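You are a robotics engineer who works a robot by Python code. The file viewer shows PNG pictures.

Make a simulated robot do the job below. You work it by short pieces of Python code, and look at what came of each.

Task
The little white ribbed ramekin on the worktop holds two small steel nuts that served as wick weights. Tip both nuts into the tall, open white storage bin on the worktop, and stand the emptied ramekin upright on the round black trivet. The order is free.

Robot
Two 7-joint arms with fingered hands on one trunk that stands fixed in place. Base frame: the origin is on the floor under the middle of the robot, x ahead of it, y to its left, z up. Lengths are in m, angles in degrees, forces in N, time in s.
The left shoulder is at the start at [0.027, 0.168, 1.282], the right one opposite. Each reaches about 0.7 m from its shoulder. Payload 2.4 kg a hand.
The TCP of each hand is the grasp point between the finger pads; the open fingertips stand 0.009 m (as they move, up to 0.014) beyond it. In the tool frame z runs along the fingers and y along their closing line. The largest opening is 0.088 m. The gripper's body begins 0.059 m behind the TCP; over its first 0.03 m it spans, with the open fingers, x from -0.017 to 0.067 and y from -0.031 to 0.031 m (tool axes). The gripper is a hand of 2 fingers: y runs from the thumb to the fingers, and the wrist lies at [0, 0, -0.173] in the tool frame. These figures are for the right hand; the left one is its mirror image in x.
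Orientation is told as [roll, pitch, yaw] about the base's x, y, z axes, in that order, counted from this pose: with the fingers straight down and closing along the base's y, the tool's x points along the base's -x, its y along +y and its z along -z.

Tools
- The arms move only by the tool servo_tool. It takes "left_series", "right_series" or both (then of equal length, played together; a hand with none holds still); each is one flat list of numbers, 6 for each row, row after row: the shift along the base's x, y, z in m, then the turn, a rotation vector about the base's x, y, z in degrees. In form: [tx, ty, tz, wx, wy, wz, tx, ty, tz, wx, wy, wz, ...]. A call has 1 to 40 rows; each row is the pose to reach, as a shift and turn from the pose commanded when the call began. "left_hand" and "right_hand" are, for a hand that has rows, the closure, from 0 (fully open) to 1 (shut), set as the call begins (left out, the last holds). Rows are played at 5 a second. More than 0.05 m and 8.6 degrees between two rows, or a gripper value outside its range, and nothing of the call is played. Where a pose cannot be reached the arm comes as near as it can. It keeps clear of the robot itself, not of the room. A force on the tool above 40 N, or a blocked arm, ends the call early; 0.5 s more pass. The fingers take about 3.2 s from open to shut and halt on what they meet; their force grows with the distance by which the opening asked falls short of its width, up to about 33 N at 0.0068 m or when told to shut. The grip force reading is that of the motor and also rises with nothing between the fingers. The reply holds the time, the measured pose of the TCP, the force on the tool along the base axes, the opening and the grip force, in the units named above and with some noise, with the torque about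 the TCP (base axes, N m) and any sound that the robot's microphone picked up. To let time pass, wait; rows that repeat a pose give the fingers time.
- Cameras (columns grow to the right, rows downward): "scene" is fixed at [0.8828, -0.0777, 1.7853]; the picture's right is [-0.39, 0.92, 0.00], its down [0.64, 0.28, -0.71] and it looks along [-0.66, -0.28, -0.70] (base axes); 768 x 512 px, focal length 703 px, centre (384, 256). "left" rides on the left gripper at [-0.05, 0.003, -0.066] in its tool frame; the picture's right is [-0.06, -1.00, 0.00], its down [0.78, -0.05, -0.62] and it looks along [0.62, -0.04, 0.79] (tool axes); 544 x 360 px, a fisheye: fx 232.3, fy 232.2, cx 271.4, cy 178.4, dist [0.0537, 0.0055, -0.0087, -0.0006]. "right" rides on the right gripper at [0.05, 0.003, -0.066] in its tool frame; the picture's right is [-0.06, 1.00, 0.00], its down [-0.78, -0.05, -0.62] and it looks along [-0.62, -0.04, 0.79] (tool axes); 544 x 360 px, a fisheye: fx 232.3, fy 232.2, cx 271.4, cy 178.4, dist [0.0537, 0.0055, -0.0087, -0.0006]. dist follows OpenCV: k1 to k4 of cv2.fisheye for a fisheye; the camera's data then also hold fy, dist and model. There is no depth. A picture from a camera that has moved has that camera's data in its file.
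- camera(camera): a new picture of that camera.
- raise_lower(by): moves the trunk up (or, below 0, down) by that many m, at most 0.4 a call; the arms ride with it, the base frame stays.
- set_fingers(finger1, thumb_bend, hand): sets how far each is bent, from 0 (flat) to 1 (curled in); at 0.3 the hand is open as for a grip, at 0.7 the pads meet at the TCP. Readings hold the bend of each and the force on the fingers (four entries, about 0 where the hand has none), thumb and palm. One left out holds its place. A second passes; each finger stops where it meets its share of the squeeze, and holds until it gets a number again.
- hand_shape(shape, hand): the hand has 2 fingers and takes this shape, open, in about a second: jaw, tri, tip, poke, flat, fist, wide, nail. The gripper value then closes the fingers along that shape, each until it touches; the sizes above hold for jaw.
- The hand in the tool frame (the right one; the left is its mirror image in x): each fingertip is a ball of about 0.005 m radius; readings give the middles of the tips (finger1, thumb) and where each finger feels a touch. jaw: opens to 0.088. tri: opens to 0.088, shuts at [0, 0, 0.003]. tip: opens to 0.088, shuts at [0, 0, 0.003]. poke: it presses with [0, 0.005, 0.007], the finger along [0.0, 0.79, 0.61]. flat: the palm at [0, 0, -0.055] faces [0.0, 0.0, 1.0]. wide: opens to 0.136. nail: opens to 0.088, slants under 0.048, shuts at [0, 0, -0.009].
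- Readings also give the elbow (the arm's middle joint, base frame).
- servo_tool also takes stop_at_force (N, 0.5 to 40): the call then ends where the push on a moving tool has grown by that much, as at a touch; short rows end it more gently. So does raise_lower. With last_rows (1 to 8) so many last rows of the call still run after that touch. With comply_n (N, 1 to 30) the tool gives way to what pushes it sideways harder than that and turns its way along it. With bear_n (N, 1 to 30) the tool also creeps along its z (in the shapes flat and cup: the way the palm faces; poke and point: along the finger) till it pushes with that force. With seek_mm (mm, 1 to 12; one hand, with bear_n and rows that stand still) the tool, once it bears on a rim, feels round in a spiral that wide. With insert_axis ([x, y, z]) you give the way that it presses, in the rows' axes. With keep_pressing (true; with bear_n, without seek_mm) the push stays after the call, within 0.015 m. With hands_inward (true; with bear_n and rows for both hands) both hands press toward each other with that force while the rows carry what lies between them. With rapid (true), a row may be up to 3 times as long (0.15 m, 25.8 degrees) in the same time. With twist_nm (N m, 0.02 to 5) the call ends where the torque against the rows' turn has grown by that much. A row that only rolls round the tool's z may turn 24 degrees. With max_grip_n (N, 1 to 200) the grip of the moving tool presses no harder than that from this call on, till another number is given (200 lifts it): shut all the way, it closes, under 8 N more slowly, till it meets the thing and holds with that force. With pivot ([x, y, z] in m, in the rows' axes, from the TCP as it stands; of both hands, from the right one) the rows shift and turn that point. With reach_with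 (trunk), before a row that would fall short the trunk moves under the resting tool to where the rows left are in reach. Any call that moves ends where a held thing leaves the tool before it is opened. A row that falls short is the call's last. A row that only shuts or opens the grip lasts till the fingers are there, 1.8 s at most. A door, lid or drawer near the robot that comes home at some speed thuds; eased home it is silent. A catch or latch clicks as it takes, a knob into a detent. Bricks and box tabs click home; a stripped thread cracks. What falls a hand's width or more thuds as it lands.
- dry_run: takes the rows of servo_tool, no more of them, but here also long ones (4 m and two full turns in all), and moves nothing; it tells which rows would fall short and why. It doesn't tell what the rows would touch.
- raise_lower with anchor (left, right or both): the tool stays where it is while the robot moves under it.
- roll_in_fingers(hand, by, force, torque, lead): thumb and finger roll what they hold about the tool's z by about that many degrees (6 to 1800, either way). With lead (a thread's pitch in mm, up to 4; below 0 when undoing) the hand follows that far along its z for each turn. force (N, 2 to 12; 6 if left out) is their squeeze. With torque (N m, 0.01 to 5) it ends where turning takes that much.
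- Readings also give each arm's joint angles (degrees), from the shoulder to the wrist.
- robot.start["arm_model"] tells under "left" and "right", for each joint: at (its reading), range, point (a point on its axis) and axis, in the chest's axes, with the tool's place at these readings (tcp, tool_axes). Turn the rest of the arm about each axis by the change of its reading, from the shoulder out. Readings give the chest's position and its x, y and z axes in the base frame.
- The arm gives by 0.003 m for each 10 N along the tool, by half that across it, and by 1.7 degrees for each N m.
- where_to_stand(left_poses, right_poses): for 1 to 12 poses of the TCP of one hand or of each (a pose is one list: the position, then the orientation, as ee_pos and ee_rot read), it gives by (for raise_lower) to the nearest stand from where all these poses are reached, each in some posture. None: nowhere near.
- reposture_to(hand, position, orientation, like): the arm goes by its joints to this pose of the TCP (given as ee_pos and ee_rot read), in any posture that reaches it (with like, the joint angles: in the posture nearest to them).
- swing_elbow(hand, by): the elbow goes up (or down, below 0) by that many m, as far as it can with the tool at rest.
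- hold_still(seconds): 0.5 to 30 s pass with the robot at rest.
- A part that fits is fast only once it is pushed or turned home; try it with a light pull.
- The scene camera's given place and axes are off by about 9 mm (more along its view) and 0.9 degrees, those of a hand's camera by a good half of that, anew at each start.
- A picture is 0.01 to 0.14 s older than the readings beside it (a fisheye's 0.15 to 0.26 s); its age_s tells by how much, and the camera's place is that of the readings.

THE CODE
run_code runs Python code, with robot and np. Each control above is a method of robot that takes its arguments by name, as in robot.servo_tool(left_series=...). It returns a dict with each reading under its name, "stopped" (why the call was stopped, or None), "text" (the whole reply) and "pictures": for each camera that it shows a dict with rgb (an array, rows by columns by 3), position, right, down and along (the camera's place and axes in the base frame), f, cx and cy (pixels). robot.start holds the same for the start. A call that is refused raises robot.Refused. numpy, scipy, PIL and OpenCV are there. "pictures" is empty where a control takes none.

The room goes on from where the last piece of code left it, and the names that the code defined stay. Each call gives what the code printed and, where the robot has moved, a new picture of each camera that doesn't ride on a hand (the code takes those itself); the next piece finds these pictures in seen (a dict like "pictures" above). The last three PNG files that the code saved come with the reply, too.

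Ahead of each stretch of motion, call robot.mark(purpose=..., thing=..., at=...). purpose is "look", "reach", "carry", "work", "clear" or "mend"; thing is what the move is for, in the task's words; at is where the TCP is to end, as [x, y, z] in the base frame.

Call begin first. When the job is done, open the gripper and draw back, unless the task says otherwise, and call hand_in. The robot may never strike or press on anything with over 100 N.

Request:
begin()

```text
The code runs in /workdir/runs/start0.
time_s: 0.0
left_ee_pos: [0.3917, -0.0372, 1.4109]
left_ee_rot: [0.1, 0.0, 0.1]
left_ft_force: [-0.1, 0.6, -0.4]
left_wrist_torque: [0.0, 0.01, -0.02]
left_width: 0.088
left_grip_force: 0.0
left_shape: jaw
left_bend: [0.3, 0.3]
left_finger forces: [0.1, 0.1, 0.1, 0.0, 0.0, 0.1]
left_fingertips: [[0.0001, 0.0494, 0.0034], [0.0007, -0.05, 0.0032]]
left_joint angles: [136.1, -7.6, -105.0, 33.7, -47.2, 115.0, -44.8]
left_elbow: [0.2197, 0.1068, 1.4621]
right_ee_pos: [0.2236, -0.3478, 1.346]
right_ee_rot: [0.1, 0.2, 0.0]
right_ft_force: [0.0, -0.6, 0.9]
right_wrist_torque: [0.02, 0.02, 0.03]
right_width: 0.0881
right_grip_force: 0.0
right_shape: jaw
right_bend: [0.3, 0.3]
right_finger forces: [0.0, 0.0, 0.2, 0.0, 0.0, 0.1]
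right_fingertips: [[-0.0004, 0.0486, 0.0041], [0.0004, -0.0494, 0.0032]]
right_joint angles: [24.7, 137.4, -6.9, 106.5, -42.0, 96.2, 96.2]
right_elbow: [-0.0241, -0.3536, 1.4747]
trunk travel left (down, up): [-0.511, 0.339]
chest position: [0.0096, -0.0009, 1.2811]
chest axes: [[0.9996, 0.0002, -0.0295], [-0.0002, 1.0, 0.0017], [0.0295, -0.0017, 0.9996]]
at 0 s; pictures: scene
```

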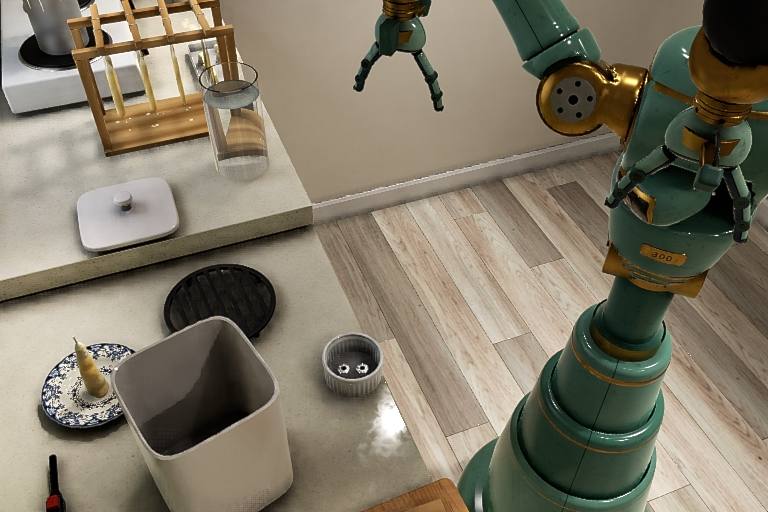

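```python
from PIL import Image
import json
print(robot.start.keys())
print(robot.start['arm_model'])
P={}
for c in ['scene','left','right']:
    r=robot.camera(camera=c)
    p=r['pictures'][c]; P[c]=p
    print(c,{k:v for k,v in p.items() if k!='rgb'})
    im=Image.fromarray(p['rgb']); im.resize((im.width*2,im.height*2),Image.LANCZOS).save(f'{c}0.png')
```

```text
dict_keys(['stopped', 'text', 'time_s', 'left_ee_pos', 'left_ee_rot', 'left_ft_force', 'left_wrist_torque', 'left_width', 'left_grip_force', 'left_shape', 'left_bend', 'left_finger forces', 'left_fingertips', 'left_joint angles', 'left_elbow', 'right_ee_pos', 'right_ee_rot', 'right_ft_force', 'right_wrist_torque', 'right_width', 'right_grip_force', 'right_shape', 'right_bend', 'right_finger forces', 'right_fingertips', 'right_joint angles', 'right_elbow', 'trunk travel left (down, up)', 'chest position', 'chest axes', 'pictures', 'arm_model'])
{'left': {'at': [136.13, -7.6, -105.04, 33.74, -47.21, 115.02, -44.81], 'range': [[-66.0, 170.0], [-23.0, 147.0], [-147.0, 147.0], [2.0, 144.0], [-164.0, 164.0], [-115.0, 115.0], [-172.0, 172.0]], 'point': [[0.0171, 0.1059, 0.0002], [0.0171, 0.17, 0.0], [0.0727, 0.1593, 0.0582], [0.2052, 0.1082, 0.1863], [0.2633, 0.0769, 0.239], [0.3693, -0.0319, 0.3147], [0.3711, -0.0321, 0.2597]], 'axis': [[0.0, -1.0, 0.0017], [-0.7225, 0.0012, 0.6914], [-0.6853, 0.1311, -0.7164], [0.7215, 0.2562, -0.6433], [-0.6249, 0.6409, -0.4457], [0.7089, 0.705, 0.0198], [-0.0319, 0.0041, 0.9995]], 'slides': [False, False, False, False, False, False, False], 'tcp': [0.3749, -0.0326, 0.1417], 'tool_axes': [[-0.9995, -0.0004, -0.0319], [-0.0003, 1.0, -0.0041], [0.0319, -0.0041, -0.9995]]}, 'right': {'at': [24.65, 137.41, -6.89, 106.48, -42.04, 96.24, 96.18], 'range': [[-66.0, 170.0], [-23.0, 147.0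], [-147.0, 147.0], [2.0, 144.0], [-164.0, 164.0], [-115.0, 115.0], [-172.0, 172.0]], 'point': [[0.0171, -0.1016, 0.0005], [0.0171, -0.1657, 0.0006], [-0.0079, -0.2205, 0.0549], [-0.0406, -0.3508, 0.1911], [0.0372, -0.3607, 0.2224], [0.2043, -0.3424, 0.2459], [0.2059, -0.3426, 0.191]], 'axis': [[0.0, -1.0, 0.0017], [-0.9079, -0.0007, -0.4192], [-0.3086, -0.6756, 0.6695], [-0.1727, 0.732, 0.6591], [0.9845, 0.1075, 0.1386], [-0.1078, 0.9942, -0.0055], [0.0306, -0.0022, -0.9995]], 'slides': [False, False, False, False, False, False, False], 'tcp': [0.2095, -0.3428, 0.0729], 'tool_axes': [[-0.9995, -0.0002, -0.0306], [-0.0002, 1.0, -0.0022], [0.0306, -0.0022, -0.9995]]}}
scene {'position': array([ 0.8828, -0.0777,  1.7853]), 'right': array([-0.3931,  0.9195,  0.    ]), 'down': array([ 0.6445,  0.2755, -0.7133]), 'along': array([-0.6558, -0.2804, -0.7009]), 'f': 703.4, 'cx': 384.0, 'cy': 256.0, 'age_s': 0.107}
left {'position': array([ 0.4424, -0.0344,  1.4762]), 'right': array([ 0.062 , -0.998 ,  0.0014]), 'down': array([-0.7841, -0.048 ,  0.6188]), 'along': array([-0.6176, -0.0395, -0.7856]), 'f': 232.3, 'cx': 271.4, 'cy': 178.4, 'fy': 232.2, 'dist': array([ 0.0537,  0.0055, -0.0087, -0.0006]), 'model': 'fisheye', 'age_s': 0.209}
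right {'position': array([ 0.1745, -0.3447,  1.4128]), 'right': array([ 6.210e-02,  9.981e-01, -5.000e-04]), 'down': array([ 0.7849, -0.0485,  0.6177]), 'along': array([ 0.6164, -0.0388, -0.7865]), 'f': 232.3, 'cx': 271.4, 'cy': 178.4, 'fy': 232.2, 'dist': array([ 0.0537,  0.0055, -0.0087, -0.0006]), 'model': 'fisheye', 'age_s': 0.243}
at 0 s; pictures: scene0.png, left0.png, right0.png
```

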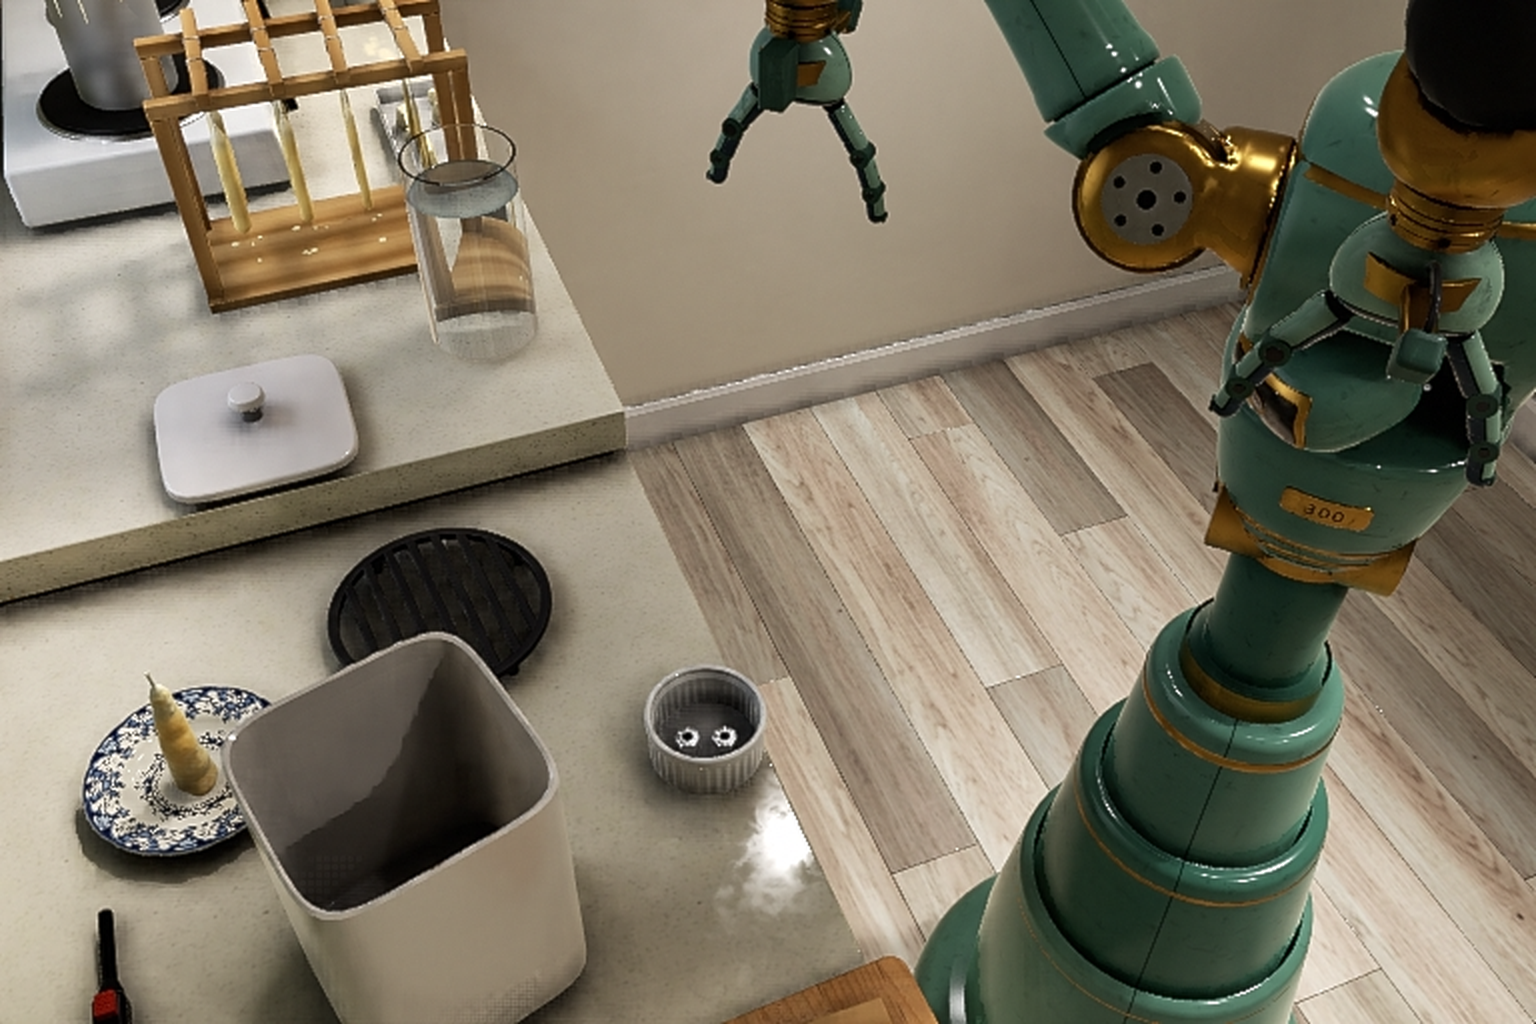

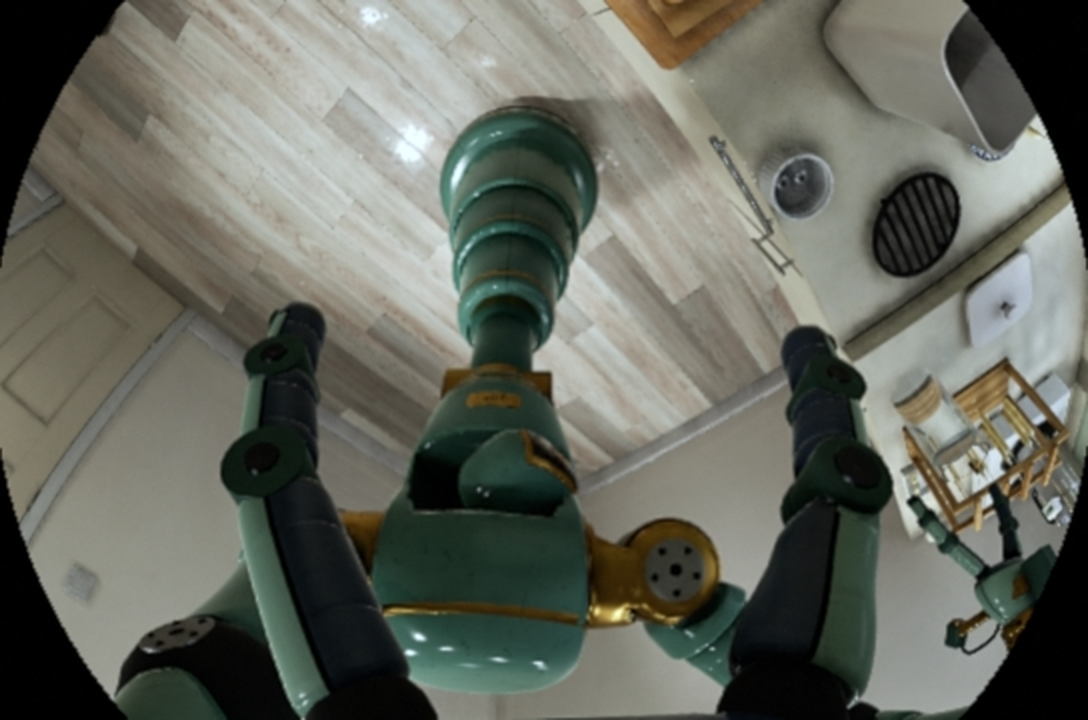

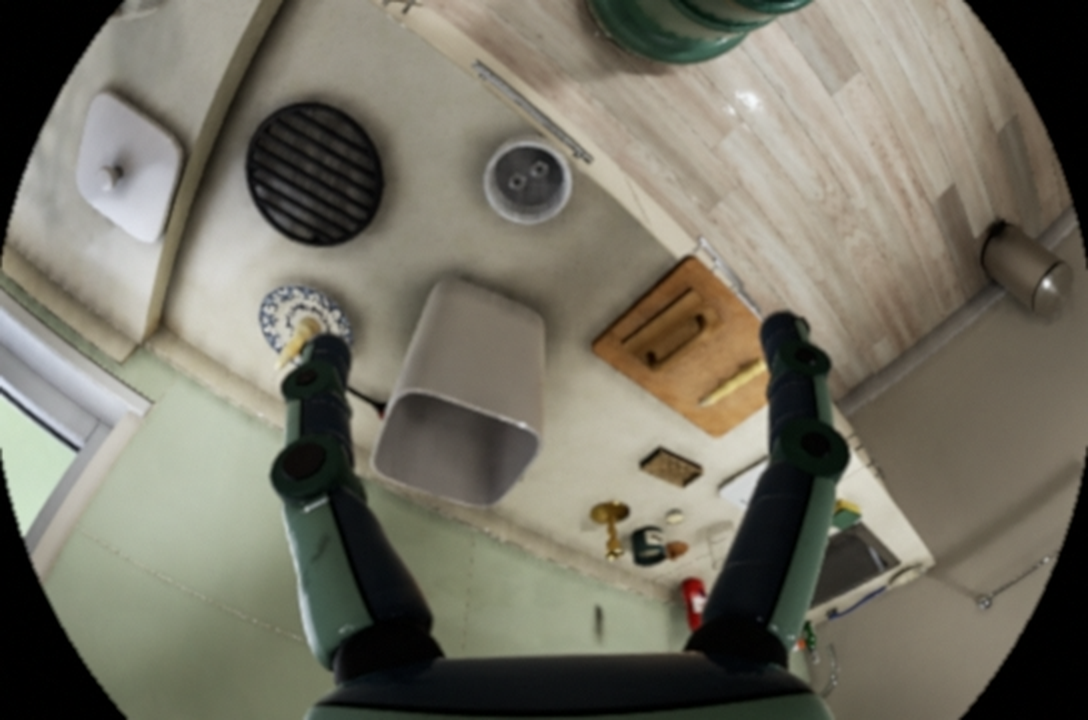

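```python
import cv2
from scipy.spatial.transform import Rotation as Rot
def ray(p,u,v):
    if 'dist' in p:
        K=np.array([[p['f'],0,p['cx']],[0,p['fy'],p['cy']],[0,0,1]])
        xd=(u-p['cx'])/p['f']; yd=(v-p['cy'])/p['fy']
        td=np.hypot(xd,yd); t=td; k=p['dist']
        for _ in range(30):
            t=t-(t*(1+k[0]*t**2+k[1]*t**4+k[2]*t**6+k[3]*t**8)-td)/(1+3*k[0]*t**2+5*k[1]*t**4+7*k[2]*t**6+9*k[3]*t**8)
        d=np.array([np.sin(t)*xd/max(td,1e-9),np.sin(t)*yd/max(td,1e-9),np.cos(t)])
    else:
        d=np.array([(u-p['cx'])/p['f'],(v-p['cy'])/p['f'],1])
    w=d[0]*p['right']+d[1]*p['down']+d[2]*p['along']
    return np.array(p['position']),w/np.linalg.norm(w)
def proj(p,X):
    X=np.atleast_2d(X)-p['position']
    x=X@p['right'];y=X@p['down'];z=X@p['along']
    if 'dist' in p:
        r=np.hypot(x,y);t=np.arctan2(r,z);k=p['dist']
        td=t*(1+k[0]*t**2+k[1]*t**4+k[2]*t**6+k[3]*t**8)
        return np.c_[p['cx']+p['f']*td*x/r,p['cy']+p['fy']*td*y/r]
    return np.c_[p['cx']+p['f']*x/z,p['cy']+p['f']*y/z]
def tri(rs):
    A=np.zeros((3,3));b=np.zeros(3)
    for o,d in rs:
        M=np.eye(3)-np.outer(d,d);A+=M;b+=M@o
    X=np.linalg.solve(A,b)
    return X,[round(float(np.linalg.norm(np.cross(X-o,d))),4) for o,d in rs]
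def onz(p,u,v,z):
    o,d=ray(p,u,v); return o+d*(z-o[2])/d[2]
def crop(p,box,s,name,pts=None):
    im=Image.fromarray(p['rgb']).crop(box); im=im.resize((im.width*s,im.height*s),Image.BICUBIC)
    a=np.array(im)
    if pts is not None:
        for q in pts:
            cv2.circle(a,(int(round((q[0]-box[0]+.5)*s)),int(round((q[1]-box[1]+.5)*s))),1,(255,0,0),-1)
    Image.fromarray(a).save(name)
np.set_printoptions(precision=4,suppress=True)
S,L,R=P['scene'],P['left'],P['right']
print('rim',tri([ray(S,352.5,356),ray(L,400.5,93),ray(R,263.7,90.5)]))
print('nuts',tri([ray(S,352.7,368.5),ray(L,396.5,89),ray(R,264,87.5)]))
print('trivet',tri([ray(S,219.5,303),ray(L,458,112),ray(R,157.5,87)]))
crop(S,(300,310,410,420),9,'a.png');crop(R,(225,50,305,130),12,'b.png');crop(L,(360,55,440,135),12,'c.png')
```

```text
rim (array([ 0.3135, -0.3699,  0.9451]), [0.0038, 0.0036, 0.0009])
nuts (array([ 0.3154, -0.3704,  0.9176]), [0.0029, 0.0031, 0.0014])
trivet (array([ 0.2862, -0.6183,  0.9157]), [0.012, 0.007, 0.0064])
at 0 s; pictures: a.png, b.png, c.png
```

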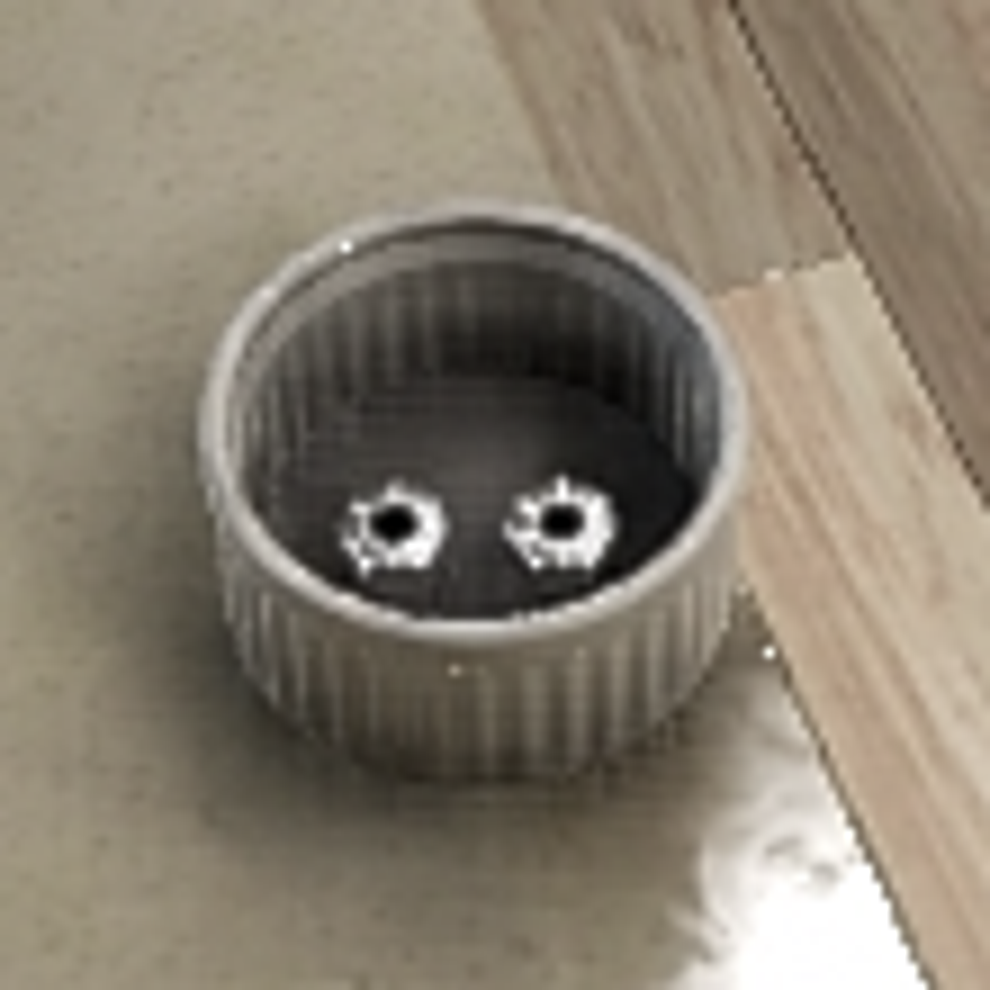

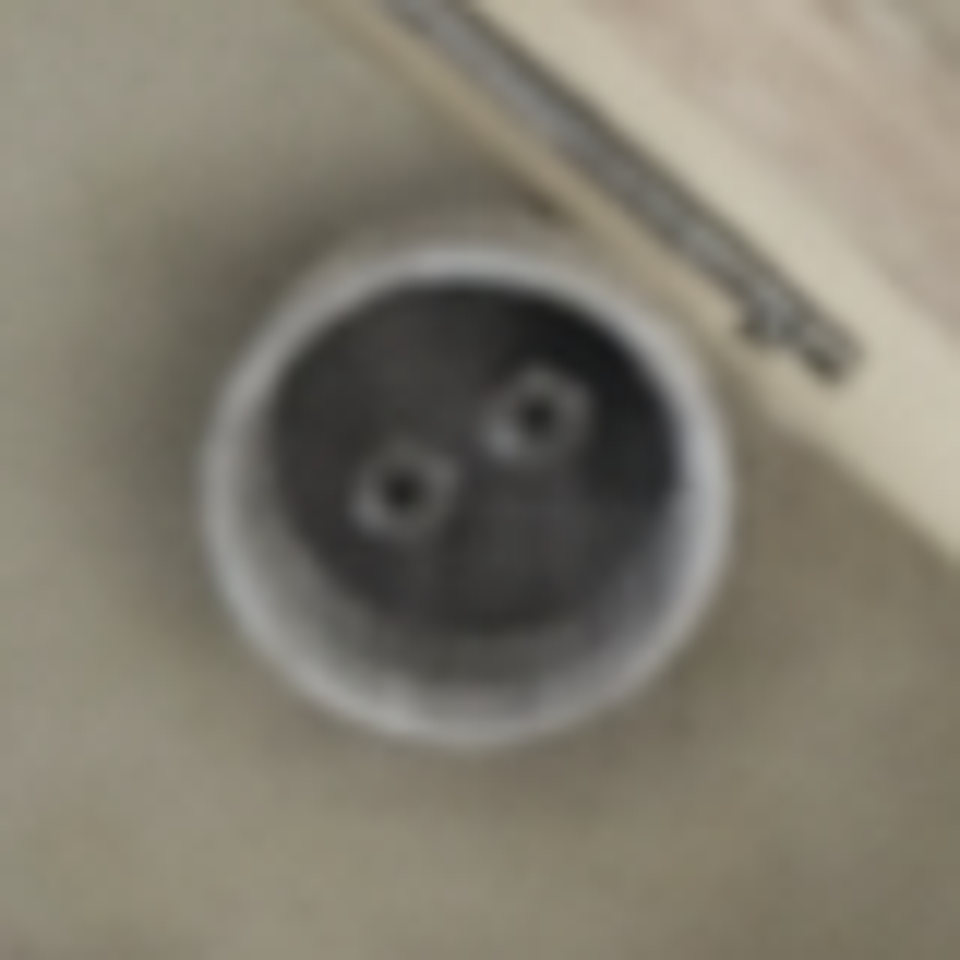

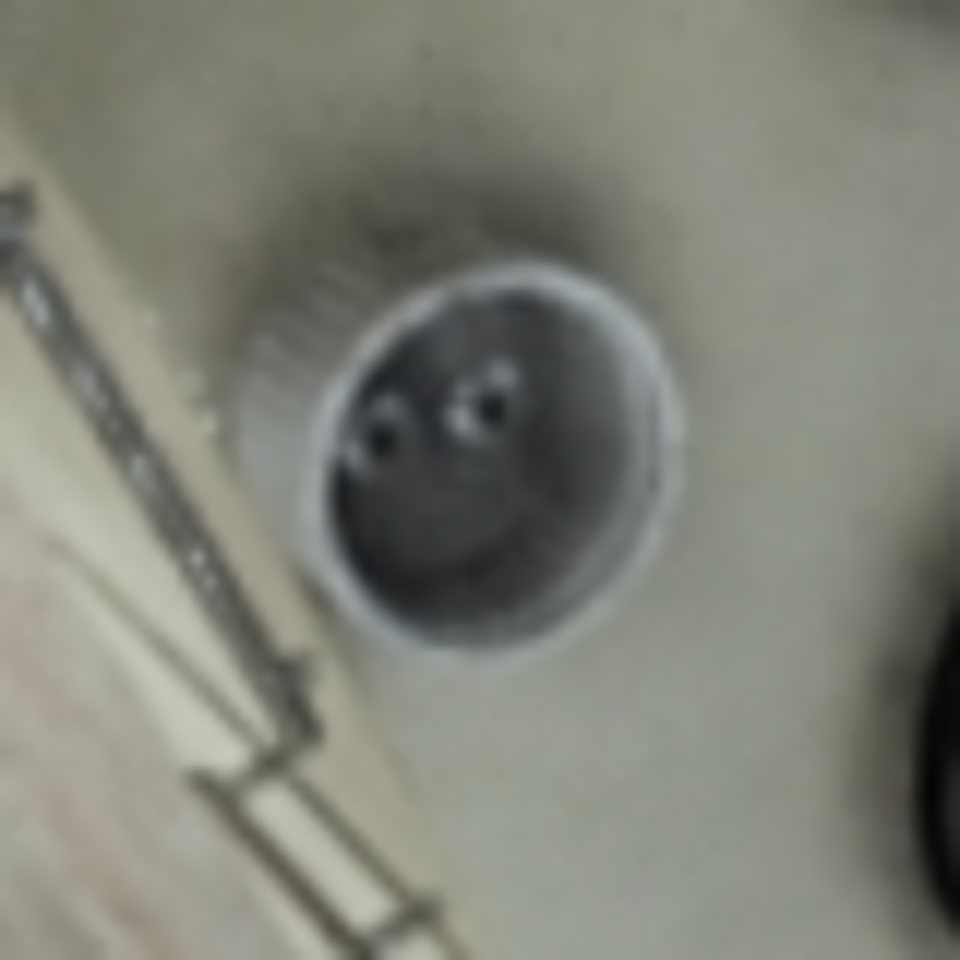

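```python
from scipy.optimize import least_squares
def cp(box,s,pts): return [((x/s+box[0]-.5),(y/s+box[1]-.5)) for x,y in pts]
rs=cp((300,310),9,[(198,425),(748,420),(470,200),(475,642),(270,280),(680,272),(280,580),(670,578)])
rr=cp((225,50),12,[(200,495),(735,495),(465,245),(468,745),(280,315),(655,315),(280,675),(655,675)])
rl=cp((360,55),12,[(305,490),(685,425),(520,260),(470,665),(375,325),(640,310),(345,615),(620,595)])
def circ(p,pts,z):
    X=np.array([onz(p,u,v,z) for u,v in pts])
    f=least_squares(lambda a:np.hypot(X[:,0]-a[0],X[:,1]-a[1])-a[2],[*X[:,:2].mean(0),.04])
    return f.x,np.abs(f.fun).max()
for z in [.935,.945,.955]:
    print(z,circ(S,rs,z),circ(R,rr,z),circ(L,rl,z))
n1=[cp((300,310),9,[(393,523)])[0],cp((225,50),12,[(402,488)])[0],cp((360,55),12,[(490,408)])[0]]
n2=[cp((300,310),9,[(561,522)])[0],cp((225,50),12,[(537,415)])[0],cp((360,55),12,[(380,438)])[0]]
for n in (n1,n2): print(tri([ray(p,*q) for p,q in zip((S,R,L),n)]))
crop(S,(90,250,320,512),4,'a.png');crop(R,(110,40,290,270),5,'b.png');crop(L,(395,0,544,150),7,'c.png')
```

```text
0.935 (array([ 0.303 , -0.3776,  0.0461]), np.float64(0.0007584586106197042)) (array([ 0.3177, -0.3706,  0.0463]), np.float64(0.0004846078466390416)) (array([ 0.3128, -0.3752,  0.0465]), np.float64(0.0005521408140828077))
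0.945 (array([ 0.3099, -0.3741,  0.0455]), np.float64(0.0007495387166659151)) (array([ 0.3147, -0.37  ,  0.0453]), np.float64(0.0004744653629172105)) (array([ 0.3152, -0.3689,  0.0456]), np.float64(0.000541938656037036))
0.955 (array([ 0.3167, -0.3705,  0.045 ]), np.float64(0.0007406188226600219)) (array([ 0.3117, -0.3695,  0.0444]), np.float64(0.0004643228791608861)) (array([ 0.3176, -0.3626,  0.0447]), np.float64(0.0005317364979547171))
(array([ 0.3196, -0.3834,  0.9172]), [0.0038, 0.0004, 0.0035])
(array([ 0.3079, -0.3582,  0.9168]), [0.0034, 0.0005, 0.0033])
at 0 s; pictures: a.png, b.png, c.png
```

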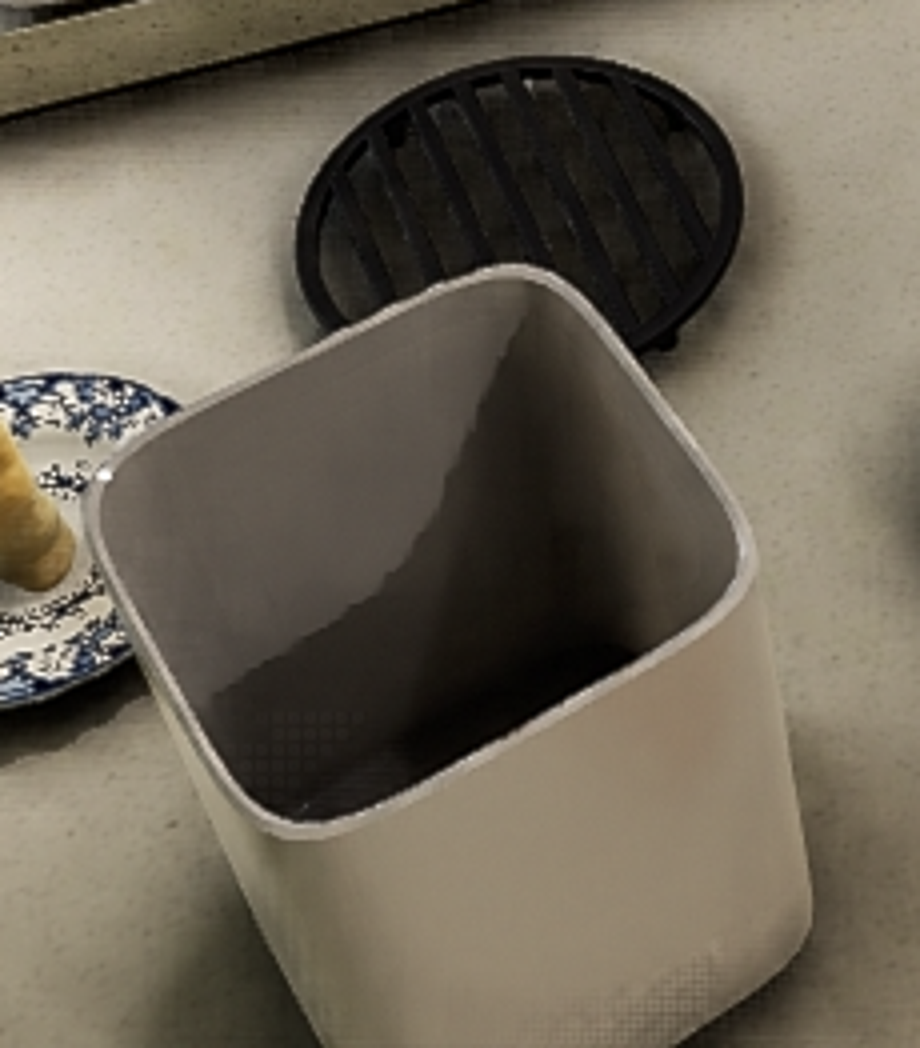

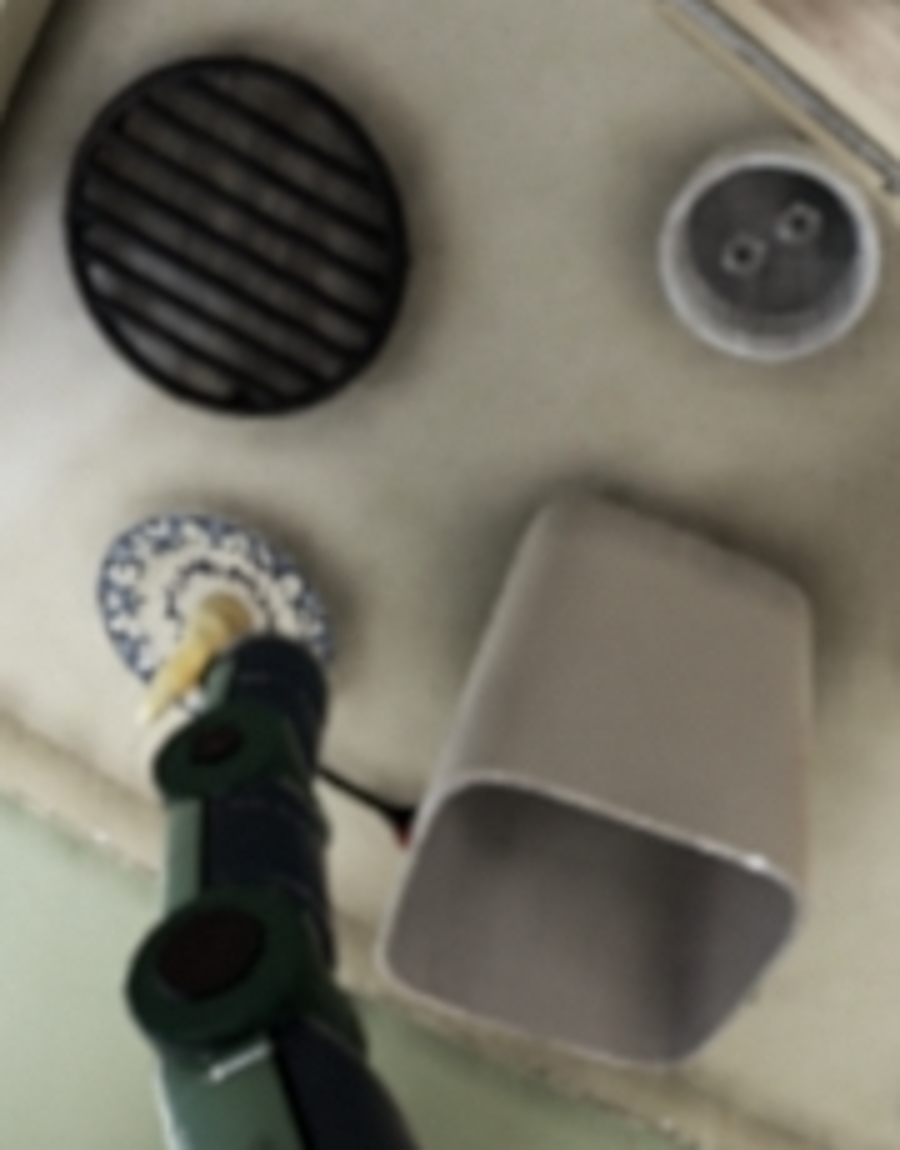

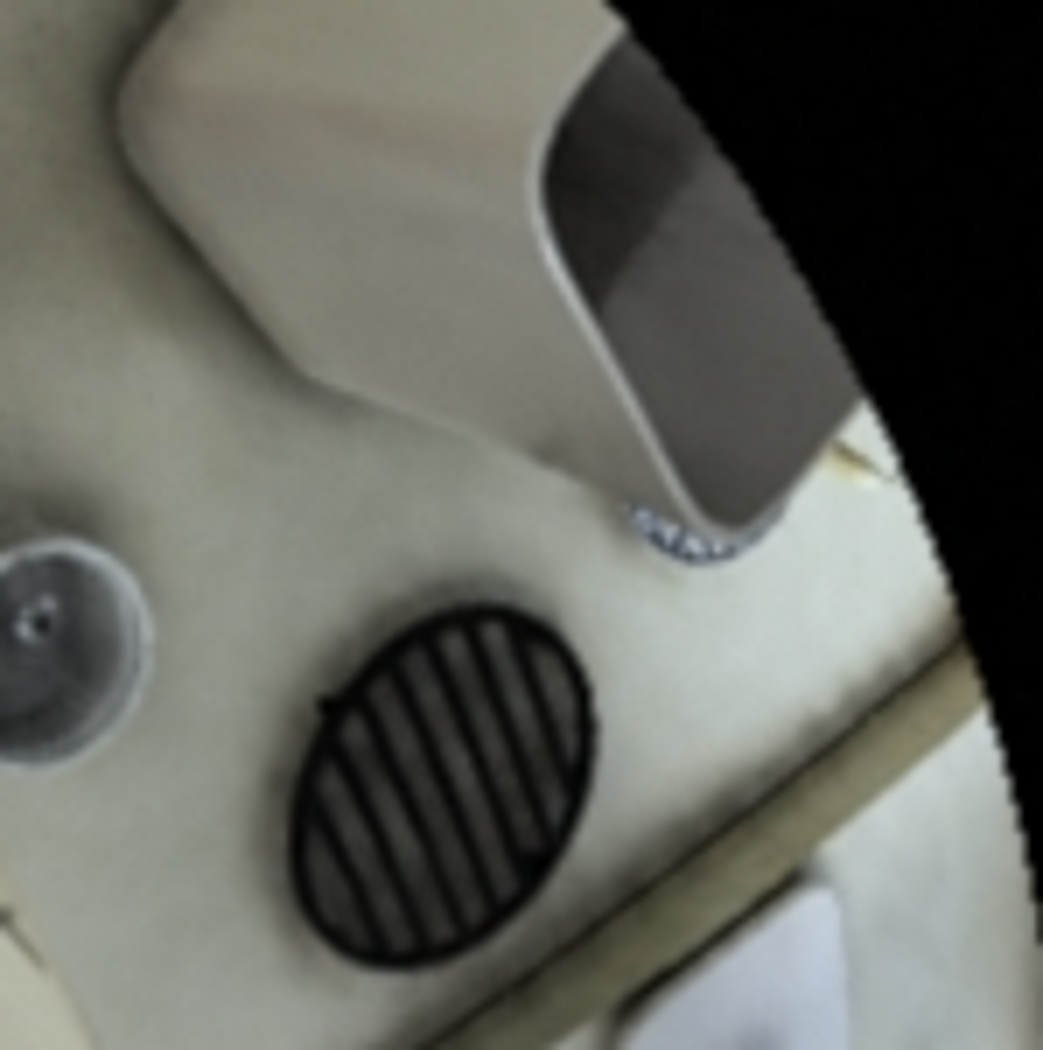

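```python
bs=cp((90,250),4,[(93,510),(115,460),(200,410),(350,333),(470,275),(520,270),(570,295),(640,380),(720,490),(748,550),(725,608),(600,690),(450,775),(340,827),(290,830),(240,795),(170,680),(110,570)])
br=cp((110,40),5,[(480,775),(445,795),(415,860),(385,950),(400,990),(520,1030),(640,1065),(690,1062),(750,990),(798,915),(780,875),(700,840),(560,793)])
bl=cp((395,0),7,[(620,30),(560,110),(535,190),(560,280),(630,410),(700,520),(740,535),(790,490),(855,410)])
def rrect(X,a):
    c,s=np.cos(a[2]),np.sin(a[2]);d=X[:,:2]-a[:2]
    q=np.abs(np.c_[d[:,0]*c+d[:,1]*s,-d[:,0]*s+d[:,1]*c])-np.array([a[3],a[4]])+a[5]
    return np.linalg.norm(np.maximum(q,0),axis=1)+np.minimum(q.max(1),0)-a[5]
def f(a): return np.concatenate([rrect(np.array([onz(p,u,v,a[6]) for u,v in pts]),a) for p,pts in ((S,bs),(R,br),(L,bl))])
fb=least_squares(f,[.55,-.4,-.4,.09,.07,.03,1.1]);print(fb.x,np.degrees(fb.x[2]),np.abs(fb.fun).max())
ts=cp((90,250),4,[(296,245),(330,160),(430,80),(550,56),(660,85),(730,150),(744,210),(710,295),(650,345),(320,322)])
tr=cp((110,40),5,[(67,220),(100,120),(220,56),(340,110),(408,250),(360,365),(250,415),(120,350)])
tl=cp((395,0),7,[(480,603),(570,645),(597,740),(550,880),(400,970),(310,925),(290,840),(330,725),(400,640)])
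for z in [.905,.915,.925,.935]:
    print(z,circ(S,ts,z),circ(R,tr,z),circ(L,tl,z))
# ramekin base
for z in [.89,.9,.91]:
    print(z,'base',[np.hypot(*(onz(S,u,v,z)[:2]-circ(S,rs,.947)[0][:2])).round(4) for u,v in cp((300,310),9,[(480,782),(350,755),(620,750),(255,675),(710,655)])])
    print(' edge',onz(S,313,224,z),onz(S,431,480,z),' step',onz(S,0,302,z), 'bin bottom',onz(S,290,485,z),onz(R,225,138,z),onz(R,270,157,z),'board',onz(S,447,478,z+.02),onz(R,297,173,z+.02))
print('candle tip',tri([ray(S,74,337),ray(R,138.5,184)]))
print('lid knob',tri([ray(S,122.5,197),ray(R,53,91),ray(L,506,153.5)]))
print('step corner',tri([ray(S,312,206),ray(L,427,179)]))
print('glass top',tri([ray(S,228,77),ray(L,479,224)]),onz(S,241,165,.94))
```

```text
[ 0.5309 -0.4635 -0.5254  0.0761  0.0759  0.0289  1.1134] -30.1015884466551 0.006107434382448221
0.905 (array([ 0.2709, -0.6378,  0.0927]), np.float64(0.002684550588677184)) (array([ 0.2892, -0.624 ,  0.0882]), np.float64(0.002080639313195784)) (array([ 0.2853, -0.6288,  0.0901]), np.float64(0.0018645995550194416))
0.915 (array([ 0.2779, -0.6314,  0.0917]), np.float64(0.0026540547276637794)) (array([ 0.2869, -0.6185,  0.0865]), np.float64(0.002039665714952274)) (array([ 0.288 , -0.6184,  0.0885]), np.float64(0.001831956005642163))
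0.925 (array([ 0.2848, -0.625 ,  0.0906]), np.float64(0.0026235588667282705)) (array([ 0.2846, -0.613 ,  0.0847]), np.float64(0.001998692115942932)) (array([ 0.2908, -0.608 ,  0.0869]), np.float64(0.0017993124558818158))
0.935 (array([ 0.2918, -0.6187,  0.0896]), np.float64(0.0025930630057682397)) (array([ 0.2824, -0.6075,  0.083 ]), np.float64(0.0019577185176243433)) (array([ 0.2935, -0.5976,  0.0853]), np.float64(0.001766668906147073))
0.89 base [np.float64(0.0331), np.float64(0.0353), np.float64(0.0355), np.float64(0.0405), np.float64(0.0392)]
 edge [ 0.0183 -0.5944  0.89  ] [ 0.4228 -0.2043  0.89  ]  step [ 0.4049 -0.9931  0.89  ] bin bottom [ 0.5053 -0.3786  0.89  ] [ 0.4455 -0.481   0.89  ] [ 0.5113 -0.3697  0.89  ] board [ 0.4219 -0.1827  0.91  ] [ 0.5542 -0.2991  0.91  ]
0.9 base [np.float64(0.0399), np.float64(0.0405), np.float64(0.0411), np.float64(0.0422), np.float64(0.0412)]
 edge [ 0.028  -0.5886  0.9   ] [ 0.4279 -0.2029  0.9   ]  step [ 0.4102 -0.9829  0.9   ] bin bottom [ 0.5095 -0.3752  0.9   ] [ 0.4403 -0.4784  0.9   ] [ 0.5049 -0.3692  0.9   ] board [ 0.4272 -0.1815  0.92  ] [ 0.5467 -0.3     0.92  ]
0.91 base [np.float64(0.0467), np.float64(0.0462), np.float64(0.047), np.float64(0.0449), np.float64(0.0443)]
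 edge [ 0.0376 -0.5828  0.91  ] [ 0.4331 -0.2015  0.91  ]  step [ 0.4156 -0.9727  0.91  ] bin bottom [ 0.5137 -0.3719  0.91  ] [ 0.4351 -0.4758  0.91  ] [ 0.4985 -0.3687  0.91  ] board [ 0.4324 -0.1803  0.93  ] [ 0.5391 -0.3009  0.93  ]
candle tip (array([ 0.4868, -0.7033,  1.018 ]), [0.0116, 0.0116])
lid knob (array([ 0.2144, -0.8442,  1.0058]), [0.0149, 0.004, 0.0113])
step corner (array([ 0.0622, -0.5663,  0.9683]), [0.008, 0.008])
glass top (array([-0.0057, -0.7557,  1.1297]), [0.0212, 0.0212]) [-0.0328 -0.7763  0.94  ]
at 0 s; pictures: none, as the robot has not moved
```

```python
R0=np.diag([-1.,1,-1])
def Rm(rpy): return Rot.from_euler('xyz',rpy,degrees=True).as_matrix()@R0
def rpy(M): return Rot.from_matrix(M@R0.T).as_euler('xyz',degrees=True)
st=robot.start
def intool(p,u,v,pos,rot,x=0):
    o,d=ray(p,u,v);M=Rm(rot);o=M.T@(o-np.array(pos));d=M.T@d
    return o+d*(x-o[0])/d[0]
for nm,(u,v),x in [('tip',(783,335),0),('dj',(806,358),.008),('mj',(815,447),.01),('in tip',(762,335),0),('in 2',(768,400),0),('in3',(768,470),0),('in4',(735,540),0),('in5',(700,625),0),
                   ('tip',(328,358),0),('dj',(304,380),.008),('mj',(303,461),.01),('in tip',(352,358),0),('in 2',(351,420),0),('in3',(355,490),0),('in4',(395,555),0),('in5',(432,625),0)]:
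    print(nm,intool(R,u/2-.25,v/2-.25,st['right_ee_pos'],st['right_ee_rot'],x))
crop(S,(590,90,768,260),6,'a.png');crop(S,(340,0,460,120),8,'b.png');crop(R,(320,140,450,360),5,'c.png')
```

```text
tip [ 0.      0.045  -0.0008]
dj [ 0.008   0.0396 -0.0174]
mj [ 0.01    0.0318 -0.0357]
in tip [ 0.      0.0407 -0.0006]
in 2 [ 0.      0.0353 -0.0176]
in3 [ 0.      0.0304 -0.0309]
in4 [ 0.      0.0229 -0.0408]
in5 [ 0.      0.0166 -0.0506]
tip [ 0.     -0.0413 -0.0012]
dj [ 0.008  -0.0363 -0.0171]
mj [ 0.01   -0.0282 -0.0346]
in tip [ 0.     -0.036  -0.0016]
in 2 [ 0.     -0.0307 -0.0179]
in3 [ 0.     -0.0258 -0.0315]
in4 [ 0.     -0.0178 -0.0411]
in5 [ 0.     -0.0119 -0.0496]
at 0 s; pictures: a.png, b.png, c.png
```

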